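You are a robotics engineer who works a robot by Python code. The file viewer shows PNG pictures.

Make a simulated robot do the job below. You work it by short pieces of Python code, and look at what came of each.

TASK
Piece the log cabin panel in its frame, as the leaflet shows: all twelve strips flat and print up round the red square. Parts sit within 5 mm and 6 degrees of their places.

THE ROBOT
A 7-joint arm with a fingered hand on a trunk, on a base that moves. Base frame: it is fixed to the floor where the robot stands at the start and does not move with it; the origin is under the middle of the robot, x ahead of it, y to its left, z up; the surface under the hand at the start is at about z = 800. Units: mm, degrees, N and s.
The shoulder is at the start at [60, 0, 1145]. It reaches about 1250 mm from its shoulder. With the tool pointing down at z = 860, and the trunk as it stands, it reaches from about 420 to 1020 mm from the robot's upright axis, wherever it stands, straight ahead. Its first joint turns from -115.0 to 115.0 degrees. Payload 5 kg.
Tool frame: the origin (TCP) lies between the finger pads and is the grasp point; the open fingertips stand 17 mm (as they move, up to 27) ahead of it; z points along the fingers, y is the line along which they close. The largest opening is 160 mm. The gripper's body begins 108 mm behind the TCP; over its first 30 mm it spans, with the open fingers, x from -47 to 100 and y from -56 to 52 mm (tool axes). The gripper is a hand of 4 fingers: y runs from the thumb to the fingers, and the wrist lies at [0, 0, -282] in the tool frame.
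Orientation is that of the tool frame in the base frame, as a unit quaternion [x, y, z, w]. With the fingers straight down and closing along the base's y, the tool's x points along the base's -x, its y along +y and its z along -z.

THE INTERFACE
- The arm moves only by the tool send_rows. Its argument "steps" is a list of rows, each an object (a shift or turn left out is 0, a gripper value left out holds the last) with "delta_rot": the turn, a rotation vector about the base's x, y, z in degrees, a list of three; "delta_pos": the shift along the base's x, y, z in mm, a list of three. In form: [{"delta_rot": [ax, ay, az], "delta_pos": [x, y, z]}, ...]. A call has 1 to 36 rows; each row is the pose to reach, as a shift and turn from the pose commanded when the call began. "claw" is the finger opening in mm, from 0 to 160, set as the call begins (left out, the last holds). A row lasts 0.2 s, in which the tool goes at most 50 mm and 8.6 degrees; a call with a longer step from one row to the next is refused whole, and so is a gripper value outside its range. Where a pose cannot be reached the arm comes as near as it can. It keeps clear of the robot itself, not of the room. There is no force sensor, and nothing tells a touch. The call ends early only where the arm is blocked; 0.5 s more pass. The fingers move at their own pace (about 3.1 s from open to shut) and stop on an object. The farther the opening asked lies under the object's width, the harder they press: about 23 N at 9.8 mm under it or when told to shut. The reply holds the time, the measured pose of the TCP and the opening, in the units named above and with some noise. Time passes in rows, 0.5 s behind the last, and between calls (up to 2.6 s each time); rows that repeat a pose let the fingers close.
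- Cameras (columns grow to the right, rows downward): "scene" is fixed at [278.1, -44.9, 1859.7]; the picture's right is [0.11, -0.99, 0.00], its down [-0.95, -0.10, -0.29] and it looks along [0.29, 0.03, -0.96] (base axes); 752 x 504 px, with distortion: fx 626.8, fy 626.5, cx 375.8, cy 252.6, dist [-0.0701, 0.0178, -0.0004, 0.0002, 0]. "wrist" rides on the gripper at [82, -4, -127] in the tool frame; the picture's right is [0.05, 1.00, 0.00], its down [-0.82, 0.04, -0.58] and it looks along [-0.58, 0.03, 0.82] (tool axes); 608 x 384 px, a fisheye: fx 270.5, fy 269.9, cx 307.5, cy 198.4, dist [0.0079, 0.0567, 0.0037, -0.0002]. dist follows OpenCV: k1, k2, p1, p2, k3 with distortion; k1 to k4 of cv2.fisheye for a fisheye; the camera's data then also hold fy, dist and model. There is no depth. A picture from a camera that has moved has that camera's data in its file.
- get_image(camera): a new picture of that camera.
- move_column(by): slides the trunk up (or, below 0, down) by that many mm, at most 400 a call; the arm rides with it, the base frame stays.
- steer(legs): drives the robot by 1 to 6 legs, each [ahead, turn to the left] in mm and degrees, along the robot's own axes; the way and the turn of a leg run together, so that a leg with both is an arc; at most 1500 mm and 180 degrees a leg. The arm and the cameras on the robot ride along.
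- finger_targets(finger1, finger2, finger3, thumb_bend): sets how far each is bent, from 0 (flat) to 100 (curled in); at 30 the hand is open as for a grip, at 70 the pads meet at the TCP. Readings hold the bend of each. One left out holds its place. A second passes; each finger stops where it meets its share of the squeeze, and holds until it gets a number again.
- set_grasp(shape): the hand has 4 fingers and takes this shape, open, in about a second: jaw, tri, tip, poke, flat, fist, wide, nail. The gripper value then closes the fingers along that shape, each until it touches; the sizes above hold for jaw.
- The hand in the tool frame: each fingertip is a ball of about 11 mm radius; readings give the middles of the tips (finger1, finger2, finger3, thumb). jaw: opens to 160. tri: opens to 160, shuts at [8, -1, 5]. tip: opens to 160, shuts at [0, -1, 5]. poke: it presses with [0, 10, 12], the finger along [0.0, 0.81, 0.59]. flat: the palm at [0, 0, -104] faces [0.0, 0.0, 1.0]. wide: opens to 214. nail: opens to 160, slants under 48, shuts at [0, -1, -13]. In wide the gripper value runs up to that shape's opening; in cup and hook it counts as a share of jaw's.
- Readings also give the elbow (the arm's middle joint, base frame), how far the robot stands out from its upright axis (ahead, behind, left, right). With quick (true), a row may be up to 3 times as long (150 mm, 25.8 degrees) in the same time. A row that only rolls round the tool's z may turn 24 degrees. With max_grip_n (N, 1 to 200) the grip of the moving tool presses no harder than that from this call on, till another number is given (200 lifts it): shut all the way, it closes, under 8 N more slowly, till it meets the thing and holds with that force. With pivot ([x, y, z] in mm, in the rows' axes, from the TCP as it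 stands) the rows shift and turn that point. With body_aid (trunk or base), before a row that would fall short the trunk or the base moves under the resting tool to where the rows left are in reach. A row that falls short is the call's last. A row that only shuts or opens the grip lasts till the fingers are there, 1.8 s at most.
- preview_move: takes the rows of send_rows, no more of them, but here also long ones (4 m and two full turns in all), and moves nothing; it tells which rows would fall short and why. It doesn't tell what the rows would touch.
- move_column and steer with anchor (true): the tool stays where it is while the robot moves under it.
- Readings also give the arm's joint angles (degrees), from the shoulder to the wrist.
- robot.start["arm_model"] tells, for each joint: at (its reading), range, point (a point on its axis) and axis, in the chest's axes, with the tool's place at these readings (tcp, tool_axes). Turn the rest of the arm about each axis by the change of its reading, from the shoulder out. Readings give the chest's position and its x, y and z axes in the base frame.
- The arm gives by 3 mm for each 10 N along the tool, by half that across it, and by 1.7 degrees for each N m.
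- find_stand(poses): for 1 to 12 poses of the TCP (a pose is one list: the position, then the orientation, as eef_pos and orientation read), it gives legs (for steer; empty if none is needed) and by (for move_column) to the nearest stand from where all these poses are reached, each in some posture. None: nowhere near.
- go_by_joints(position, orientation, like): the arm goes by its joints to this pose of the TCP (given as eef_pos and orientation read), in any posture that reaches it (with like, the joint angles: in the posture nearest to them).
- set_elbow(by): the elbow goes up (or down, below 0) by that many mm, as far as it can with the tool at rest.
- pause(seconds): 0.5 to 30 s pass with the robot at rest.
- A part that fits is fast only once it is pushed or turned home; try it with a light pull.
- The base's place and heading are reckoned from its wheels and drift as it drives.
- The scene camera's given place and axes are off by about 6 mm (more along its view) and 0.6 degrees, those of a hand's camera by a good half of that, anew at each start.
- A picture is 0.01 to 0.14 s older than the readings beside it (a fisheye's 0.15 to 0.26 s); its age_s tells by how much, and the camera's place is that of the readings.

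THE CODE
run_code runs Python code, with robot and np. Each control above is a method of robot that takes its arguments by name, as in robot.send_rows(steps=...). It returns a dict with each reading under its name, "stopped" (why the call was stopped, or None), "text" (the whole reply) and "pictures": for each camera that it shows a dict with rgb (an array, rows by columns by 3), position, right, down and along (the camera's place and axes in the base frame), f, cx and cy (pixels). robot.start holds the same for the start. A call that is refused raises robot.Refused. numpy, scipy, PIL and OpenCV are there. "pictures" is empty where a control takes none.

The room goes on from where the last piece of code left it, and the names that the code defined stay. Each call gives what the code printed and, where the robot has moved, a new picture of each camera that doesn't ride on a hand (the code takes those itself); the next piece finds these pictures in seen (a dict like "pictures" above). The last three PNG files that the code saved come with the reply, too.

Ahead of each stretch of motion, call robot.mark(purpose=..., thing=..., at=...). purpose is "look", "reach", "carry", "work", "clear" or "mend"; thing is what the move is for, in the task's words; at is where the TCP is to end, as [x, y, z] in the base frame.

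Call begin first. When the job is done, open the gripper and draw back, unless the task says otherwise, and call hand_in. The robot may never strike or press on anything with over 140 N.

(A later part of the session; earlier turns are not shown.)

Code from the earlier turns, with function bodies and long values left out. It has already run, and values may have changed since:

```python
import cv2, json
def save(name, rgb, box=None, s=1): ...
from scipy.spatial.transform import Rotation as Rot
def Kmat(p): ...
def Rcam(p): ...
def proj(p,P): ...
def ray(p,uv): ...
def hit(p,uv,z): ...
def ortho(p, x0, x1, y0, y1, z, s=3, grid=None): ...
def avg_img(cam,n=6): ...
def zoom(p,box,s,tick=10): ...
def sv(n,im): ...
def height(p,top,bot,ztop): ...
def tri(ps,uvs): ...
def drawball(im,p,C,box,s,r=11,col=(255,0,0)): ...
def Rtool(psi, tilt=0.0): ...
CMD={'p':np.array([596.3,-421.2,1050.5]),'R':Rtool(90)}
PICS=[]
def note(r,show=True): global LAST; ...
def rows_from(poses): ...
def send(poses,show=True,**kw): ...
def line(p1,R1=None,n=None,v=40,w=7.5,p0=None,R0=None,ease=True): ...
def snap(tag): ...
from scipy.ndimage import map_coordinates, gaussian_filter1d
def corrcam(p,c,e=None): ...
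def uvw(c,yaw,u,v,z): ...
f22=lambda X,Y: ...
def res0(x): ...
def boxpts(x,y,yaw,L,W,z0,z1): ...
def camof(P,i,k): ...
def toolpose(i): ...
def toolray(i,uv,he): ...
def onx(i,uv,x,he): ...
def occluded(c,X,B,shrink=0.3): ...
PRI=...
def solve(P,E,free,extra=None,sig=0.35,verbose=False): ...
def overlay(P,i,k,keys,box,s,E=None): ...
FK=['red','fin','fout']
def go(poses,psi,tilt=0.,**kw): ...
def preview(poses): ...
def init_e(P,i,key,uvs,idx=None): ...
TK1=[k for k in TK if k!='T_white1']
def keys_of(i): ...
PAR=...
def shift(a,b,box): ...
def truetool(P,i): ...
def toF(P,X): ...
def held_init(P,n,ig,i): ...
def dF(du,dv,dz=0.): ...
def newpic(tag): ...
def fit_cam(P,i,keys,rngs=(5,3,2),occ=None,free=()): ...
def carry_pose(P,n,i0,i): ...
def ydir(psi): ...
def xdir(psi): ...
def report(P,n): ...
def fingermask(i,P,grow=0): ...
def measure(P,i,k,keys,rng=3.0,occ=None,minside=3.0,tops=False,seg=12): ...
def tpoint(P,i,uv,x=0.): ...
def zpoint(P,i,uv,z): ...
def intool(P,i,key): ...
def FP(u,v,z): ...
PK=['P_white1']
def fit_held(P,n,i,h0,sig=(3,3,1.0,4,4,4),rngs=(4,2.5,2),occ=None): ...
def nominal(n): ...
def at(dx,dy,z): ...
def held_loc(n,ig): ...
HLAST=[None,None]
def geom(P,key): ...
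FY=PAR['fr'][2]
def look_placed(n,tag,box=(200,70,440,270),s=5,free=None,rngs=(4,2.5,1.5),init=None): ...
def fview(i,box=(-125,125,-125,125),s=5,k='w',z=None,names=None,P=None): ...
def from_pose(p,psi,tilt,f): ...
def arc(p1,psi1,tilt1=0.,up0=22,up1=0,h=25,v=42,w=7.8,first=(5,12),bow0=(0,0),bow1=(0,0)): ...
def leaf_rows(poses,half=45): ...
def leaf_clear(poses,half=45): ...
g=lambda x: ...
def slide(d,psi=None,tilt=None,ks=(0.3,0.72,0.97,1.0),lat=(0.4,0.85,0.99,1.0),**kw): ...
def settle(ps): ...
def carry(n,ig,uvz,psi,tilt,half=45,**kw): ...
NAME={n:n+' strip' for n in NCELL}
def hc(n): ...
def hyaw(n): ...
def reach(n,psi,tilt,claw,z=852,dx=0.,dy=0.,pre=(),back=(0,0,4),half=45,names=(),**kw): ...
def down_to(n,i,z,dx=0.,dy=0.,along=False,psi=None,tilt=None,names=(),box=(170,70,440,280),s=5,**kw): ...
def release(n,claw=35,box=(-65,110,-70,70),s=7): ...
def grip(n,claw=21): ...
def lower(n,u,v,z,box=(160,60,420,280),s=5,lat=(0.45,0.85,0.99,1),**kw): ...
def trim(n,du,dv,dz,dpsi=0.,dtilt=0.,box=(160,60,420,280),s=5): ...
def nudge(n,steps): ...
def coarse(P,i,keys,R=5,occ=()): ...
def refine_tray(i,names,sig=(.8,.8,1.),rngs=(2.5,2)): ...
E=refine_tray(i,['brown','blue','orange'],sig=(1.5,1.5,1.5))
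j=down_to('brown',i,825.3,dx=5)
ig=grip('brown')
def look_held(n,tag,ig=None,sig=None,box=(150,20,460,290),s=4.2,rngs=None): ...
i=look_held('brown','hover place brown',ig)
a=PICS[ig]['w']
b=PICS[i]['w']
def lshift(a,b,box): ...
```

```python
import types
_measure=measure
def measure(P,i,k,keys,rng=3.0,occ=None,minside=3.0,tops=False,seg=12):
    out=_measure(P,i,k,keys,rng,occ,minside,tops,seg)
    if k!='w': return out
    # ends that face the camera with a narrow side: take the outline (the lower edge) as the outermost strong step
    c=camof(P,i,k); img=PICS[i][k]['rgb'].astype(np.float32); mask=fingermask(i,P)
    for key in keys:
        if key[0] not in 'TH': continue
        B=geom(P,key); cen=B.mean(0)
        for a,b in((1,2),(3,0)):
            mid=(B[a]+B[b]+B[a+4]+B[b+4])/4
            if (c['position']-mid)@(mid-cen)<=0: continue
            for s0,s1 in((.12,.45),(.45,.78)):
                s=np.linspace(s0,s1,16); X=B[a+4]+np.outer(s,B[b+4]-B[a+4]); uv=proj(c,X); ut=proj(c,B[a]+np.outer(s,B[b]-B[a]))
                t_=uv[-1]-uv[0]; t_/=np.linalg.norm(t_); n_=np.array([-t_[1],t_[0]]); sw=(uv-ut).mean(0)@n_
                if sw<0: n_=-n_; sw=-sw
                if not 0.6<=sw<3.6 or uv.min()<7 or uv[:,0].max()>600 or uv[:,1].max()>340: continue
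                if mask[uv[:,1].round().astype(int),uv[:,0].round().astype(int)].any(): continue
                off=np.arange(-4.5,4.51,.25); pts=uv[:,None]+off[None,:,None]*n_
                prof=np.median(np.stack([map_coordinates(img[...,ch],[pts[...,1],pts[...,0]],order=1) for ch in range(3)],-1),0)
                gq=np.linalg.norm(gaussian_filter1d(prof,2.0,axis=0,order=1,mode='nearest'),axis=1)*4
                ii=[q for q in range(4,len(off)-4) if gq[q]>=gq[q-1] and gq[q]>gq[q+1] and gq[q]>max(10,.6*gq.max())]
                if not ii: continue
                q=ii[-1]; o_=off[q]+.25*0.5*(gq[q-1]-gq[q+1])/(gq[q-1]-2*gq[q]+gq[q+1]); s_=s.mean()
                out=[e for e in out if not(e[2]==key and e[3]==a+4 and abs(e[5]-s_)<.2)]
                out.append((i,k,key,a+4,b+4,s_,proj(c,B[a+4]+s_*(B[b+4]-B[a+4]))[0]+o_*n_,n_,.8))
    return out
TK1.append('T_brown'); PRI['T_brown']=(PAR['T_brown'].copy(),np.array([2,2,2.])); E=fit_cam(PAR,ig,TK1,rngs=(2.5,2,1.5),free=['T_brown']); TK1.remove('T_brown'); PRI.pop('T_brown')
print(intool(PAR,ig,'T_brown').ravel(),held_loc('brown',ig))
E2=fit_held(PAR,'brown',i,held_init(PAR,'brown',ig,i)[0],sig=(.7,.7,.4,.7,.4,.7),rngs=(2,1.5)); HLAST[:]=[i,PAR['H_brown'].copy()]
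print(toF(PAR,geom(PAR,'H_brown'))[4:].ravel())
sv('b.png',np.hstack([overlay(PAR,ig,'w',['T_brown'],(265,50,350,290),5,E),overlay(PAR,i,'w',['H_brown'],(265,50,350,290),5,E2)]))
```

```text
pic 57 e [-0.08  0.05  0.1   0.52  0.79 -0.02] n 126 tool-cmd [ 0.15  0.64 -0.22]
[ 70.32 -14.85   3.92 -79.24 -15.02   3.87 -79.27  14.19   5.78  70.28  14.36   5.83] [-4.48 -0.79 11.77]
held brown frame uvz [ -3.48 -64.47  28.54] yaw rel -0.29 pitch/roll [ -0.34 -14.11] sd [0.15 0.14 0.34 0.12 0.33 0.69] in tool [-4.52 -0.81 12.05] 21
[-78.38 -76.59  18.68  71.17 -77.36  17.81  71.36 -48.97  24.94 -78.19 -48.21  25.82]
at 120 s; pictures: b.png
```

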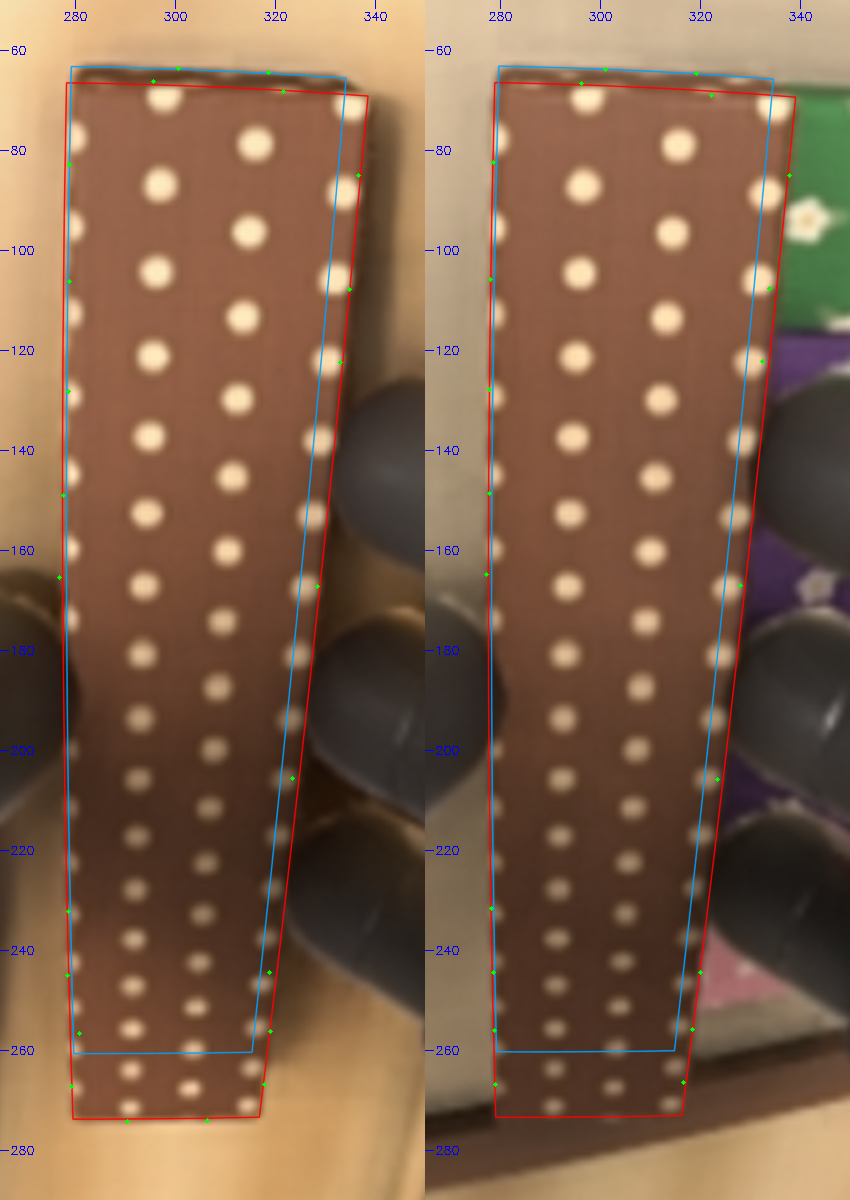

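```python
TYP=np.array([-0.6,1.0,1.0])
def lower(n,u,v,z,box=(160,40,420,290),s=4.8,lat=(0.45,0.85,0.99,0.998,1),ks=(0.3,0.72,0.97,0.995,1),**kw):
    c=hc(n); err=truetool(PAR,HLAST[0])[0]-CMD['p']
    slide(dF(u-c[0],v-c[1],z-c[2])-0.55*(TYP-err),psi=CMD['psi']-hyaw(n),lat=lat,ks=ks,**kw)
    return look_held(n,'low '+n,box=box,s=s,sig=(.6,.6,.5,.7,1,.7),rngs=(2.5,1.5))
i=lower('brown',0,-62.4,14.7)
```

```text
t 121.3 stop None pos [528.9, -291.9, 845.3] err [-0.6  0.3  1. ] rerr [-0.04  0.09  0.07] w 28.0
  tips [[30.5, 22.5, 5.5], [0.0, 23.0, 5.6], [-30.0, 22.8, 6.7], [0.1, -25.8, 3.8]] bend [64.0, 64.0, 64.0, 63.0] 
  j [63.5, 37.0, 28.7, 128.7, -19.9, 7.3, -34.1] elbow [229.3, -287.6, 1520.7] base [3.3, 0.8, 0.0] chest [0.9, -0.4, 1144.1]
coarse [4.55 0.   0.7  0.  ]
pic 59 e [-0.04  0.17  0.   -0.43  0.16  0.17] n 62 tool-cmd [-1.34  0.64  1.71]
held brown frame uvz [  0.73 -63.36  15.36] yaw rel -0.08 pitch/roll [  0.34 -14.28] sd [0.15 0.14 0.31 0.11 0.28 0.68] in tool [-4.5  -0.68 11.5 ] 21
bottom corners uvz [-74.   -75.72   4.58  75.55 -75.94   5.47  75.55 -47.57  12.69 -74.   -47.35  11.8 ] tcp [[ -3.78 -66.28  26.49]]
at 121 s; pictures: scene, a.png
```

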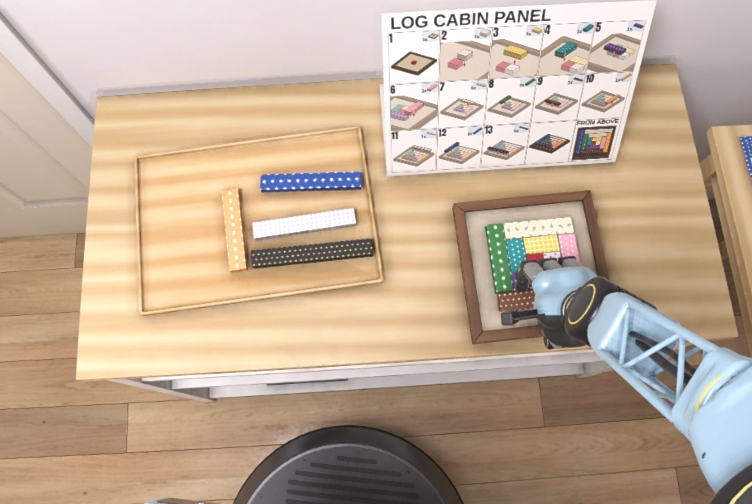

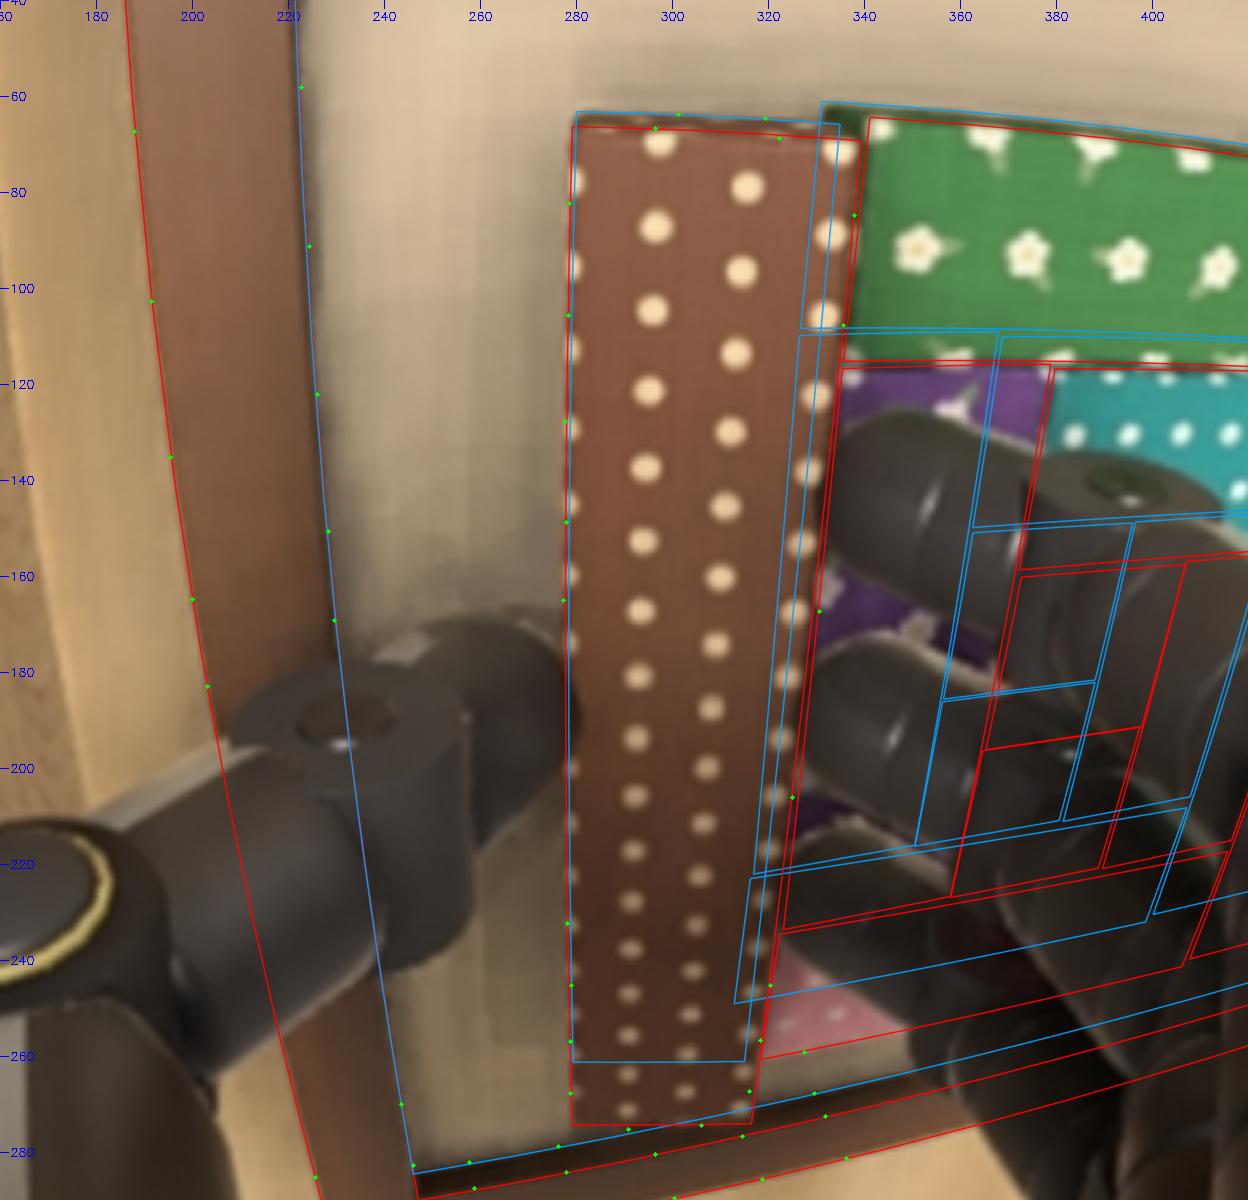

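```python
go([(CMD['p']+dF(-0.7,1.2,0.2),CMD['R'])],CMD['psi'],CMD['tilt'])
def release(n,claw=35,box=(-65,110,-70,70),s=7):
    robot.mark(purpose='clear',thing=NAME[n],at=[float(x) for x in CMD['p']])
    go([(CMD['p'],CMD['R'])],CMD['psi'],CMD['tilt'],claw=claw)
    i=newpic('dropped '+n); PAR['P_'+n]=nominal(n)
    if 'P_'+n not in PK: PK.append('P_'+n)
    fit_cam(PAR,i,FK+[k for k in PK if k!='P_'+n],occ=PK,rngs=(3.5,2.5,1.5)); sv('c.png',fview(i,box,s)); return i
i=release('brown',box=(-95,95,-110,0))
```

```text
t 121.8 stop None pos [530.9, -290.2, 846.0] err [0.4 1.  1.5] rerr [-0.04  0.09  0.07] w 28.0
  tips [[30.5, 22.5, 5.5], [0.0, 23.0, 5.6], [-30.0, 22.8, 6.7], [0.1, -25.8, 3.8]] bend [64.0, 64.0, 64.0, 63.0] 
  j [63.2, 37.0, 28.5, 128.7, -19.9, 7.2, -33.9] elbow [228.1, -284.5, 1520.8] base [3.3, 0.8, 0.0] chest [1.0, -0.5, 1144.1]
t 123.0 stop None pos [530.9, -290.2, 846.3] err [0.4 1.  1.8] rerr [-0.04  0.09  0.07] w 34.6
  tips [[29.3, 26.7, 6.4], [-0.1, 26.6, 6.0], [-30.2, 26.8, 5.9], [0.7, -28.5, 3.9]] bend [62.0, 62.0, 61.0, 61.0] 
  j [63.2, 37.0, 28.5, 128.7, -19.9, 7.2, -33.9] elbow [227.5, -284.5, 1523.8] base [3.3, 0.8, 0.0] chest [0.9, -0.5, 1144.1]
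pic 60 e [-0.01  0.27 -0.02  0.17  0.48  0.19] n 67 tool-cmd [-1.33  0.72  0.84]
at 123 s; pictures: scene, c.png
```

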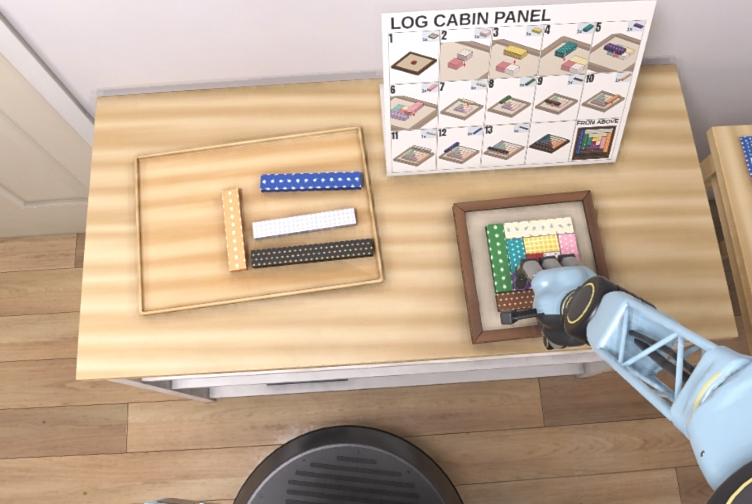

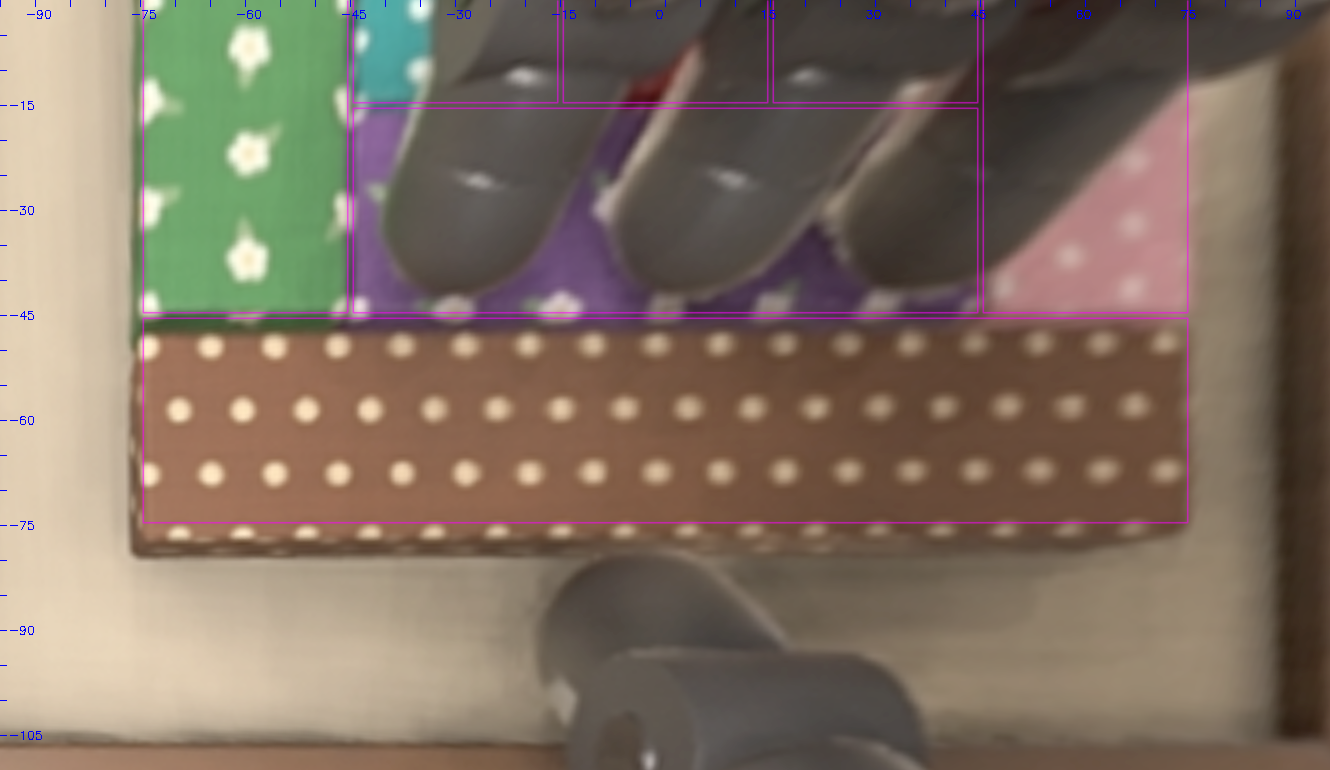

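```python
i=nudge('brown',[(1.5,2,0.4),(1.5,4.6,0.4),(1.5,4.7,0.4),(1.5,4.8,0.4)])
sv('a.png',fview(i,(-95,95,-110,0),7))
```

```text
t 123.9 stop None pos [534.5, -290.8, 844.4] err [-1.   0.9 -0.5] rerr [-0.04  0.09  0.07] w 35.1
  tips [[29.3, 26.7, 6.4], [0.2, 28.1, 6.2], [-30.3, 28.1, 7.0], [0.7, -28.5, 3.9]] bend [62.0, 61.0, 61.0, 61.0] 
  j [62.8, 37.2, 28.5, 128.1, -19.8, 7.6, -33.8] elbow [227.1, -283.0, 1518.9] base [3.3, 0.8, 0.0] chest [0.8, -0.5, 1144.1]
pic 61 e [ 0.08  0.12  0.03 -0.48  0.49  0.65] n 64 tool-cmd [-1.45  0.54  0.56]
at 124 s; pictures: scene, a.png
```

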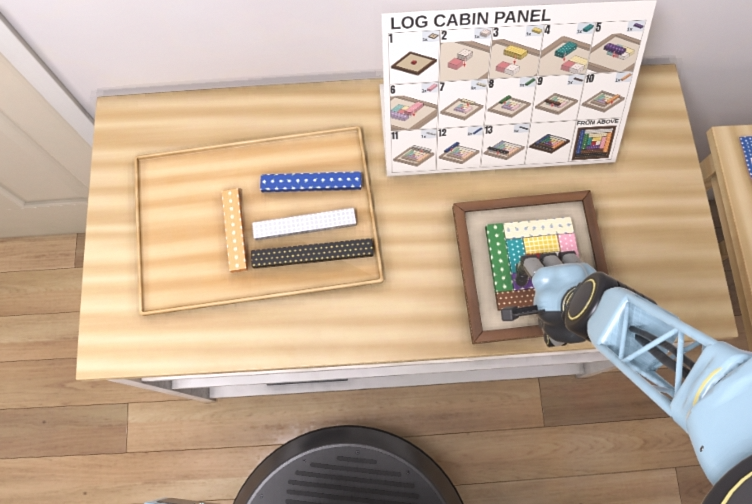

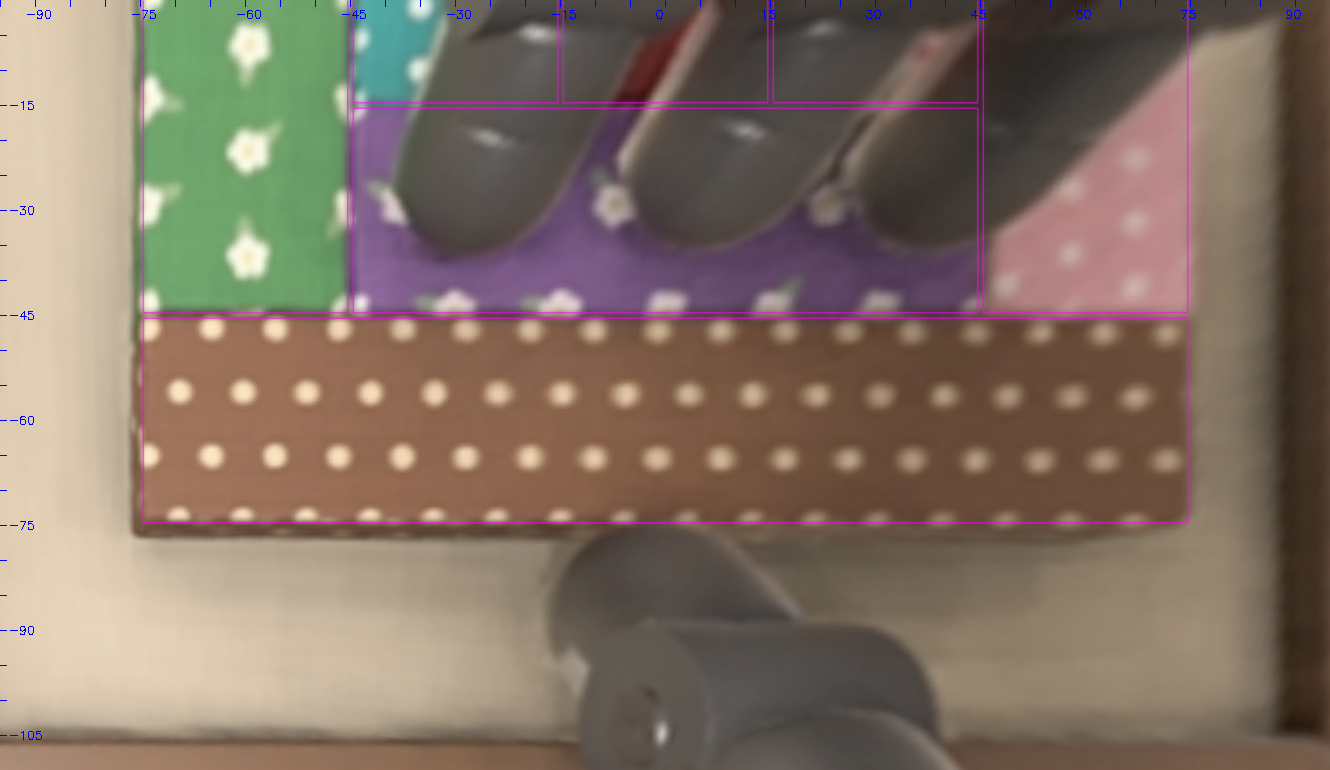

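```python
PAR['P_brown']=np.r_[FP(0.1,-59.9,0)[:2],FY+89.7]
i=reach('orange',PAR['T_orange'][2]+90,-4,None,dx=-23,back=dF(0,-2,4),names=['white6','blue','black'])
```

```text
leaf 118 rows 18
t 127.8 stop None pos [624.2, 246.4, 852.5] err [-1.7 -0.2  0.5] rerr [-0.09  0.14  0.18] w 34.1
  tips [[29.1, 27.5, 6.0], [0.2, 28.1, 6.2], [-30.3, 28.1, 7.0], [-0.8, -29.5, 4.4]] bend [61.0, 61.0, 61.0, 62.0] 
  j [8.7, 46.1, 39.6, 111.1, -40.9, 37.3, -49.7] elbow [445.7, -29.5, 1469.1] base [3.3, 0.8, 0.0] chest [0.8, -0.5, 1144.2]
coarse [ 5.54 -0.8   2.7   0.  ]
pic 62 e [-0.21  0.16  0.01 -1.15  1.77 -0.06] n 139 tool-cmd [-2.87  1.38 -0.33]
pic 62 e [-0.03 -0.08 -0.07 -0.16  1.01 -0.41] n 140 tool-cmd [-2.45  0.34 -1.1 ]
T_orange [603.49 241.24  15.12] [603.99 240.12  15.35] in tool [-54.45  10.96  95.1   11.3   95.18 -17.9  -54.38 -18.24]
T_white6 [626.8  120.36 104.71] [627.73 117.12 104.87] in tool [  44.01  -38.31   45.97 -217.48   16.7  -217.79   14.74  -38.61]
T_blue [708.41 119.27  97.23] [707.42 118.5   97.83] in tool [ -44.28  -57.19  -20.31 -234.79  -49.32 -238.67  -73.29  -61.08]
T_black [575.22  99.34 102.01] [575.76  98.17 102.16] in tool [  94.    -27.17  106.23 -236.     77.   -237.69   64.78  -28.86]
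at 128 s; pictures: scene, c.png
```

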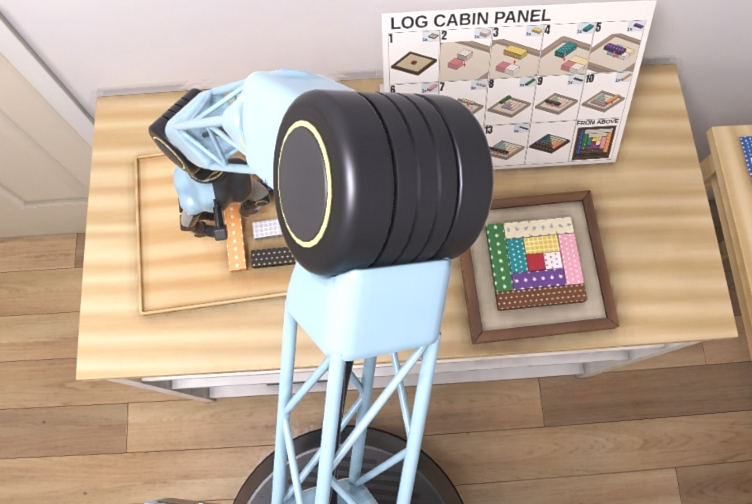

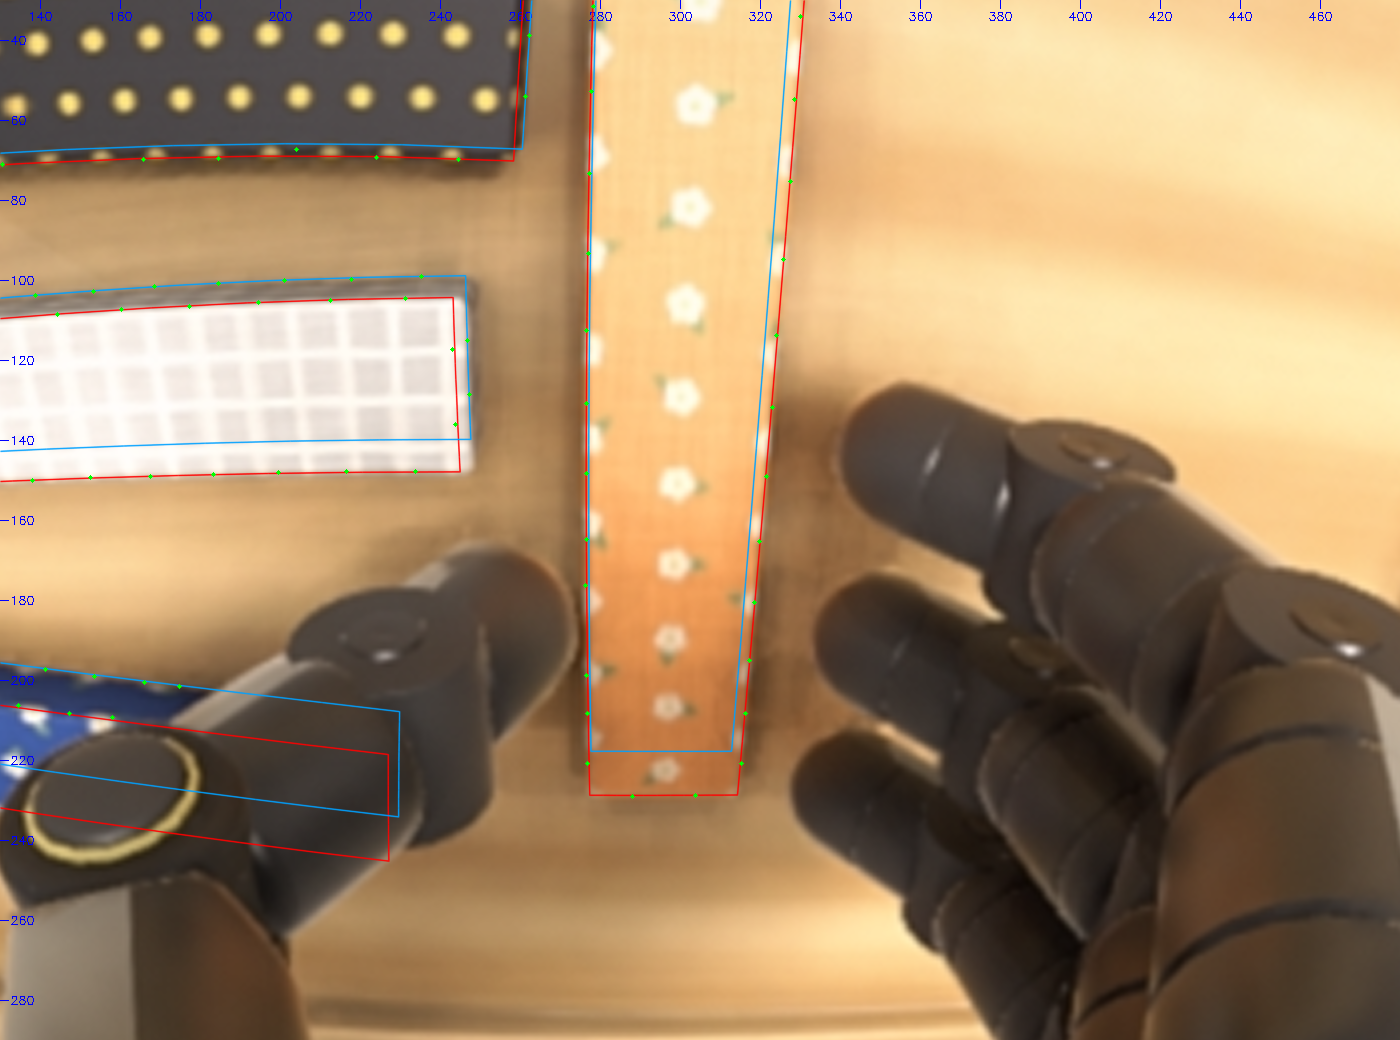

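```python
PAR['T_white6'][:2]+=ydir(104.8)[:2]*2.1
j=down_to('orange',i,826.3,dx=-22.5,box=(170,10,440,280),s=4)
assert truetool(PAR,j)[0][2]<830
ig=grip('orange')
sv('b.png',overlay(PAR,ig,'w',TK1+['T_orange'],(170,0,440,280),4))
```

```text
t 129.2 stop None pos [628.1, 245.9, 826.7] err [0.2 1.  0.4] rerr [0.02 0.16 0.03] w 34.1
  tips [[29.1, 27.5, 6.0], [0.2, 28.1, 6.2], [-30.3, 28.1, 7.0], [-0.8, -29.5, 4.4]] bend [61.0, 61.0, 61.0, 62.0] 
  j [7.5, 48.2, 37.7, 110.6, -42.3, 35.5, -48.9] elbow [455.8, -26.1, 1455.3] base [3.3, 0.8, 0.0] chest [1.0, -0.2, 1144.1]
coarse [ 5.6 -0.1 -0.8  0. ]
pic 63 e [-0.07 -0.09 -0.11 -0.03 -1.03  0.09] n 132 tool-cmd [-0.95  0.47  0.7 ]
pic 63 e [-0.09 -0.06 -0.14 -0.16 -1.08  0.05] n 131 tool-cmd [-1.03  0.51  0.72]
T_orange [603.99 240.12  15.35] [604.   240.19  15.43] in tool [-51.37  15.27  98.18  15.1   98.16 -14.09 -51.39 -13.93]
true [626.88 245.37 827.02] top z in tool [7.62 8.42 6.34 5.54]
t 130.5 stop None pos [628.1, 245.8, 826.6] err [0.2 0.9 0.3] rerr [0.02 0.16 0.03] w 26.8
  tips [[29.8, 24.3, 5.5], [0.2, 23.5, 5.9], [-30.3, 24.4, 6.0], [0.3, -24.2, 4.0]] bend [63.0, 63.0, 63.0, 64.0] 
  j [7.5, 48.2, 37.6, 110.6, -42.4, 35.5, -48.9] elbow [455.8, -26.1, 1455.3] base [3.3, 0.8, 0.0] chest [0.9, -0.2, 1144.1]
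pic 64 e [-0.   -0.07 -0.15 -0.06 -0.98 -0.45] n 125 tool-cmd [-1.05  0.44  0.05]
gripped, in tool [-51.61  14.4    6.85  97.92  16.87   7.91  98.41 -12.33   5.87 -51.12 -14.79   4.81]
at 131 s; pictures: scene, c.png, b.png
```

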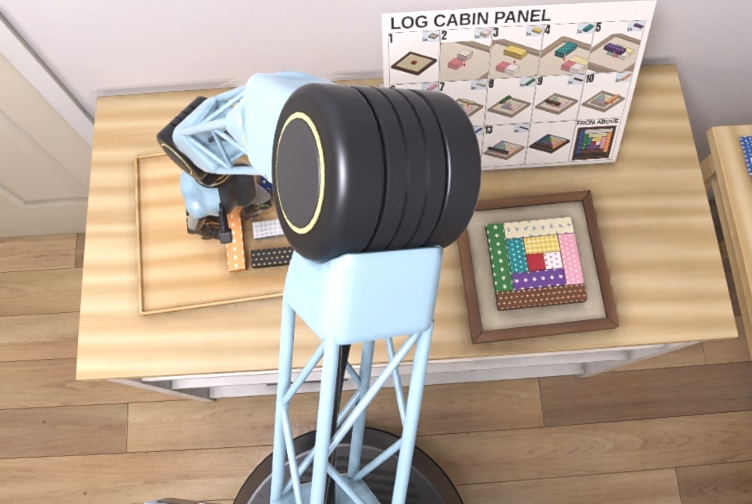

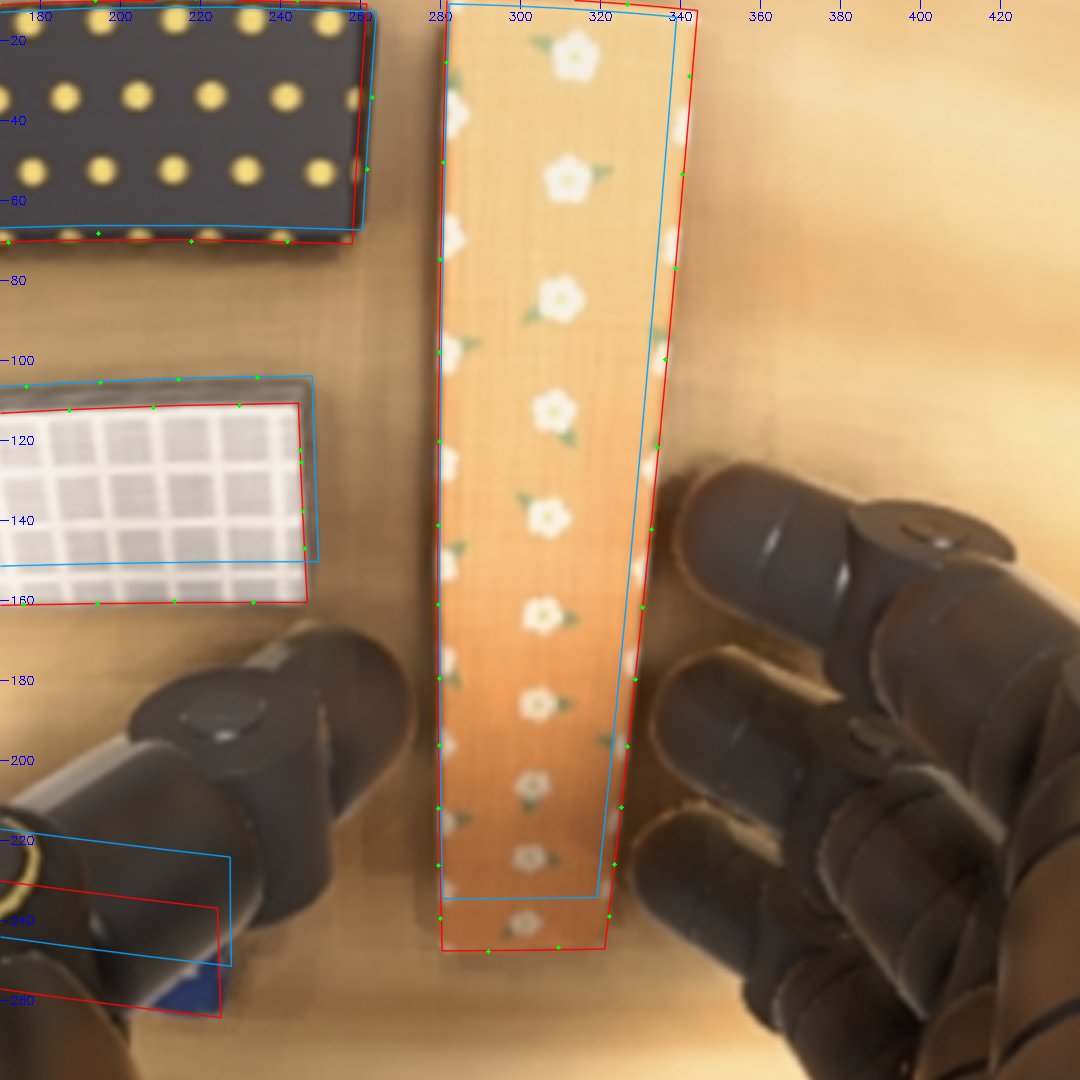

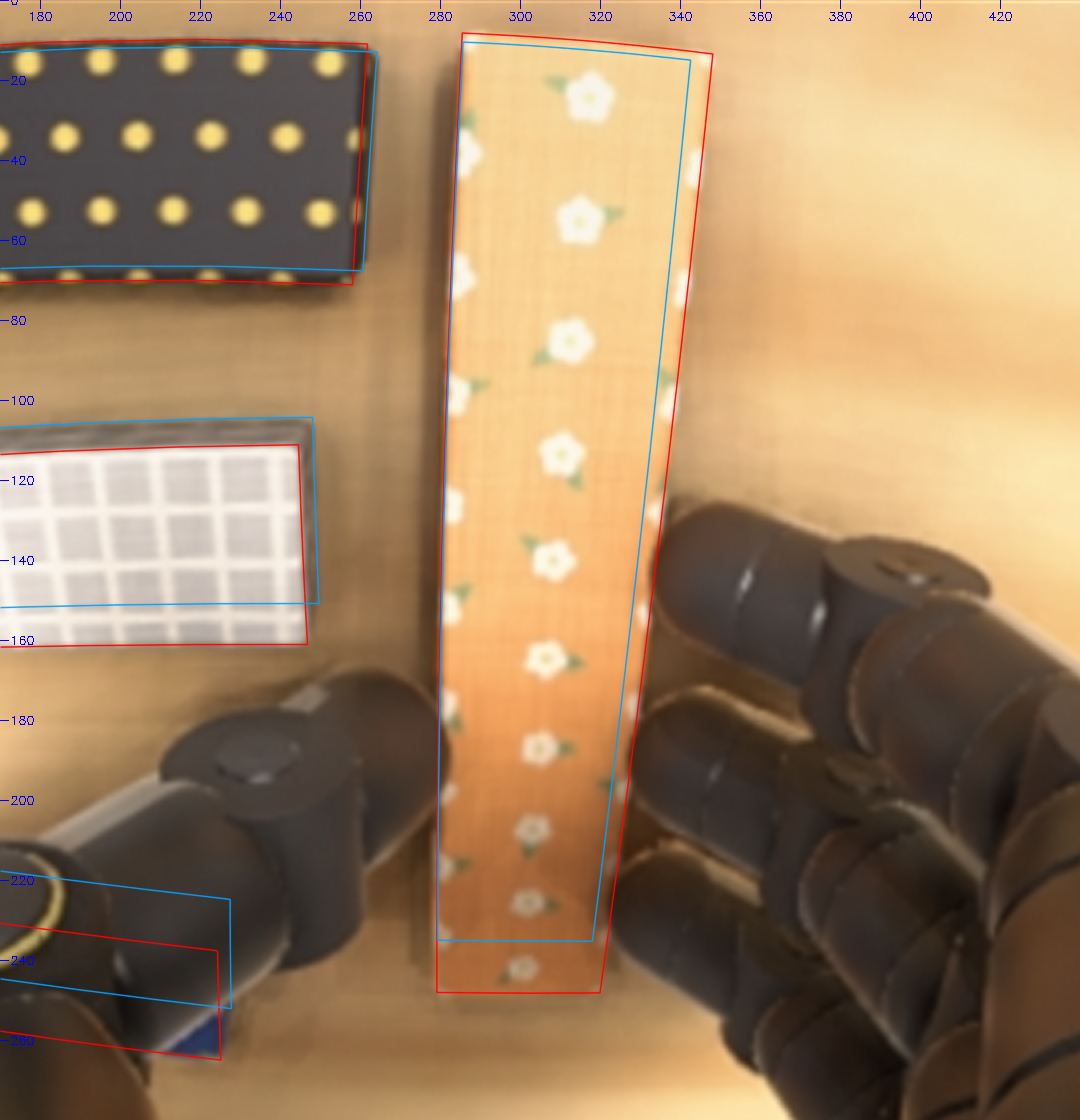

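```python
carry('orange',ig,(94,0,29),FY+90,-12,h=22)
i=look_held('orange','hover place orange',ig,sig=(1,1,.6,1.5,2,.8),box=(150,0,460,290))
a=PICS[ig]['w']; b=PICS[i]['w']
for bx in ((295,12,330,70),(288,130,320,200),(286,215,315,245)): print(lshift(a,b,bx))
```

```text
loc [23.36  0.55 13.28] dyaw -1.01 leaf 74 rows 21
t 135.1 stop None pos [636.0, -370.5, 861.5] err [-0.5  1.3  1.1] rerr [0.02 0.02 0.29] w 26.4
  tips [[30.0, 24.5, 6.0], [0.2, 23.5, 5.9], [-30.5, 22.1, 5.6], [0.4, -24.7, 3.7]] bend [63.0, 64.0, 64.0, 64.0] 
  j [66.3, 57.2, 46.7, 92.5, -36.0, 56.9, -112.0] elbow [264.7, -386.7, 1392.4] base [3.3, 0.8, 0.0] chest [1.1, -0.5, 1143.5]
coarse [ 5.37 -1.4  -1.4   2.  ]
pic 65 e [-0.19 -0.05  0.   -0.23 -1.59  0.71] n 61 tool-cmd [-2.12  0.59  1.99]
held orange frame uvz [93.71 -1.62 30.44] yaw rel 0.23 pitch/roll [-0.11  8.29] sd [0.12 0.13 0.31 0.12 0.31 0.74] in tool [23.03  0.04 12.69] 23
bottom corners uvz [ 77.92  73.1   25.84  78.53 -76.45  25.54 107.49 -76.33  21.32 106.89  73.23  21.61] tcp [[95.88 21.45 42.87]]
[-1.28  0.45]
[-0.63 -0.78]
[-0.61  0.88]
at 135 s; pictures: scene, a.png
```

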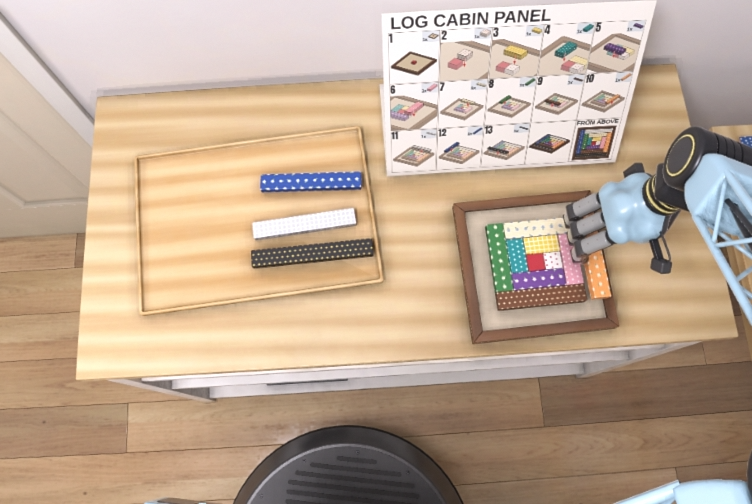

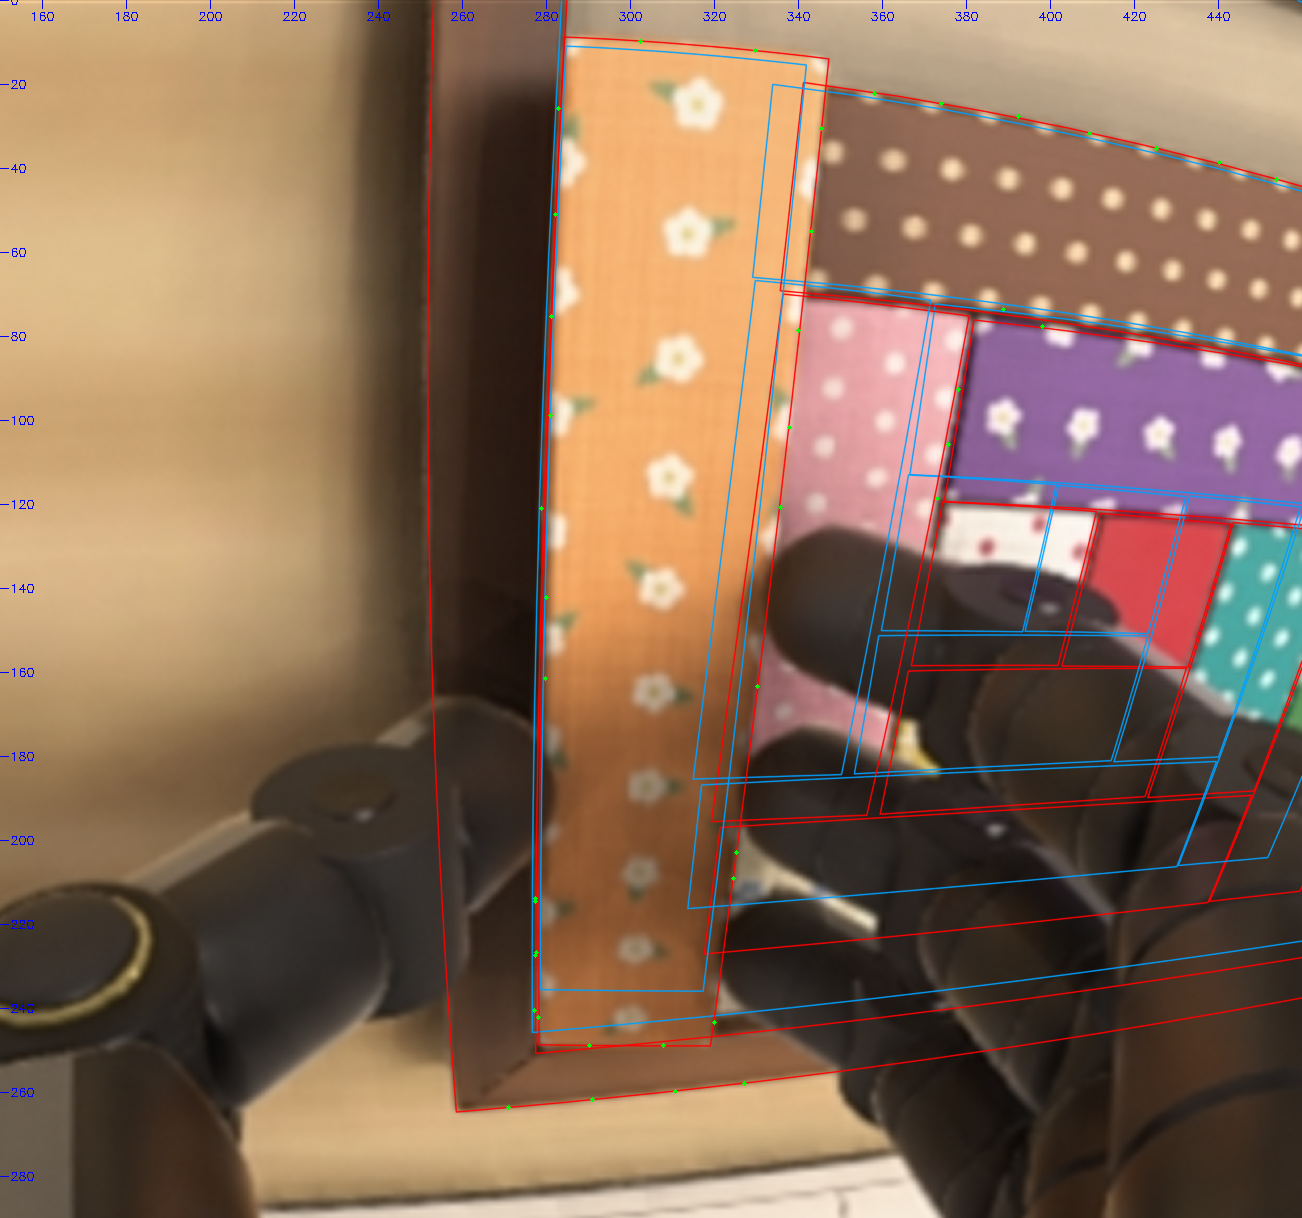

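```python
i=lower('orange',94.2,0,16.7,box=(200,0,440,280),s=4.6)
```

```text
t 136.2 stop None pos [636.7, -371.1, 849.3] err [-0.6  1.1  2.1] rerr [-0.22 -0.06 -0.06] w 26.4
  tips [[30.0, 24.5, 6.0], [0.2, 23.5, 5.9], [-30.5, 22.1, 5.6], [0.4, -24.7, 3.7]] bend [63.0, 64.0, 64.0, 64.0] 
  j [65.9, 58.0, 45.9, 92.1, -36.4, 56.0, -111.6] elbow [264.0, -390.4, 1386.4] base [3.3, 0.8, 0.0] chest [0.8, -0.5, 1143.6]
coarse [ 5.38 -1.4  -0.7   2.  ]
pic 66 e [-0.24 -0.   -0.03 -0.46 -0.63  0.6 ] n 70 tool-cmd [-0.81 -0.74  1.92]
held orange frame uvz [95.63  0.12 17.32] yaw rel -0.28 pitch/roll [0.01 8.16] sd [0.11 0.11 0.27 0.1  0.27 0.65] in tool [23.08  0.08 12.55] 22
bottom corners uvz [ 80.53  74.97  12.52  79.79 -74.58  12.55 108.76 -74.72   8.39 109.5   74.83   8.37] tcp [[97.99 23.23 29.6 ]]
at 136 s; pictures: scene, a.png
```

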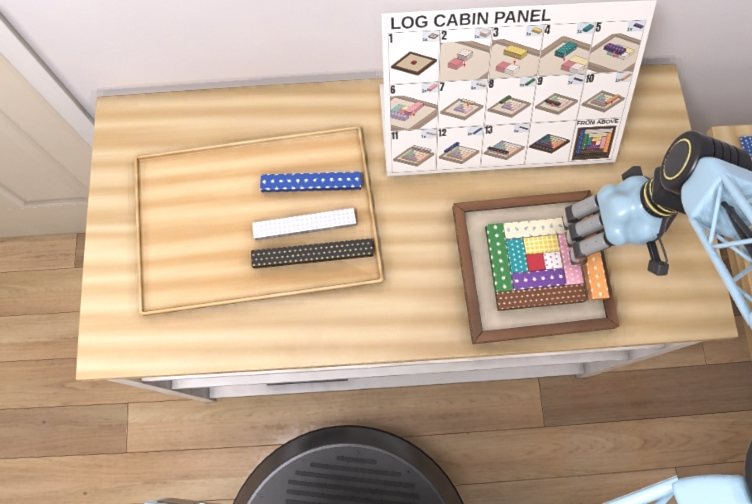

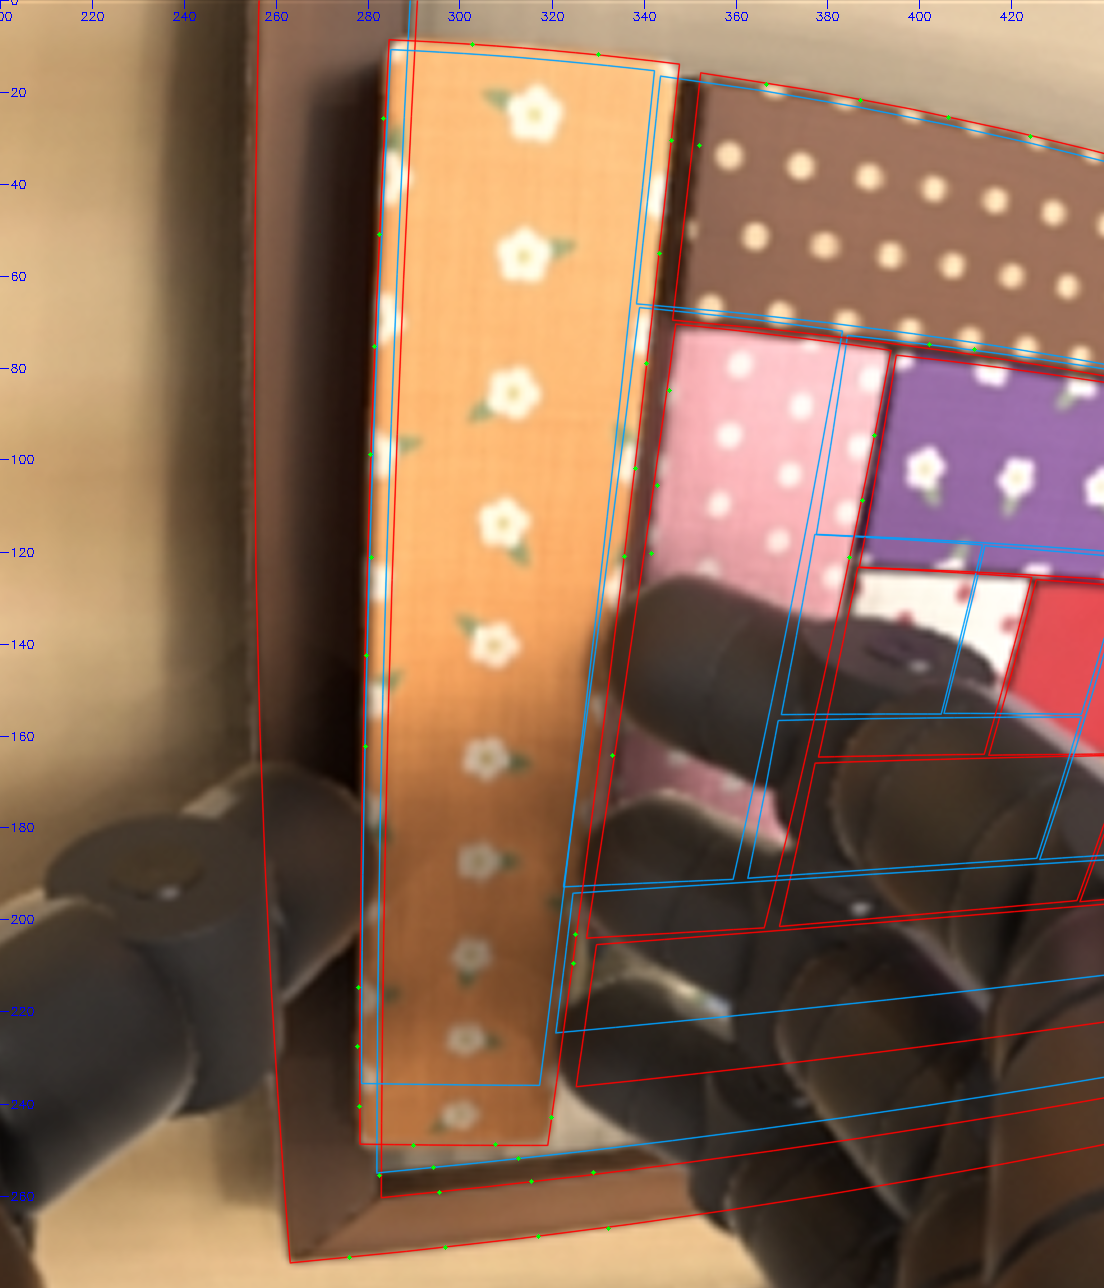

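```python
def shove(n,du,dv,dz=0.,dpsi=0.,dtilt=0.,box=(200,0,440,280),s=4.6):
    slide(dF(du,dv,dz),psi=CMD['psi']+dpsi,tilt=CMD['tilt']+dtilt,ks=(.6,.97,.995,1),lat=(.6,.97,.995,1))
    return look_held(n,'in '+n,box=box,s=s,sig=(.6,.6,.5,.7,1,.7),rngs=(2.5,1.5))
i=shove('orange',-5.0,0,0.2,dpsi=0.25)
```

```text
t 137.1 stop None pos [634.9, -367.2, 849.2] err [-1.4  0.1  1.8] rerr [-0.44 -0.09 -0.31] w 26.7
  tips [[30.0, 24.5, 6.0], [0.2, 23.5, 5.9], [-30.5, 22.1, 5.6], [0.4, -24.7, 3.7]] bend [63.0, 64.0, 64.0, 64.0] 
  j [65.8, 57.6, 45.9, 93.0, -36.4, 55.4, -111.1] elbow [267.3, -384.0, 1386.3] base [3.3, 0.8, 0.0] chest [0.8, -0.6, 1143.5]
coarse [ 5.47  0.   -2.8   0.  ]
pic 67 e [-0.06 -0.06  0.02  1.1  -2.18 -0.73] n 72 tool-cmd [-0.38 -1.73  1.85]
held orange frame uvz [91.77  0.32 17.18] yaw rel -0.53 pitch/roll [-0.5   7.78] sd [0.12 0.12 0.28 0.1  0.28 0.65] in tool [23.09 -0.01 12.81] 21
bottom corners uvz [ 77.02  75.28  12.94  75.63 -74.26  11.64 104.63 -74.5    7.68 106.02  75.04   8.98] tcp [[94.05 23.44 29.73]]
at 137 s; pictures: scene, a.png
```

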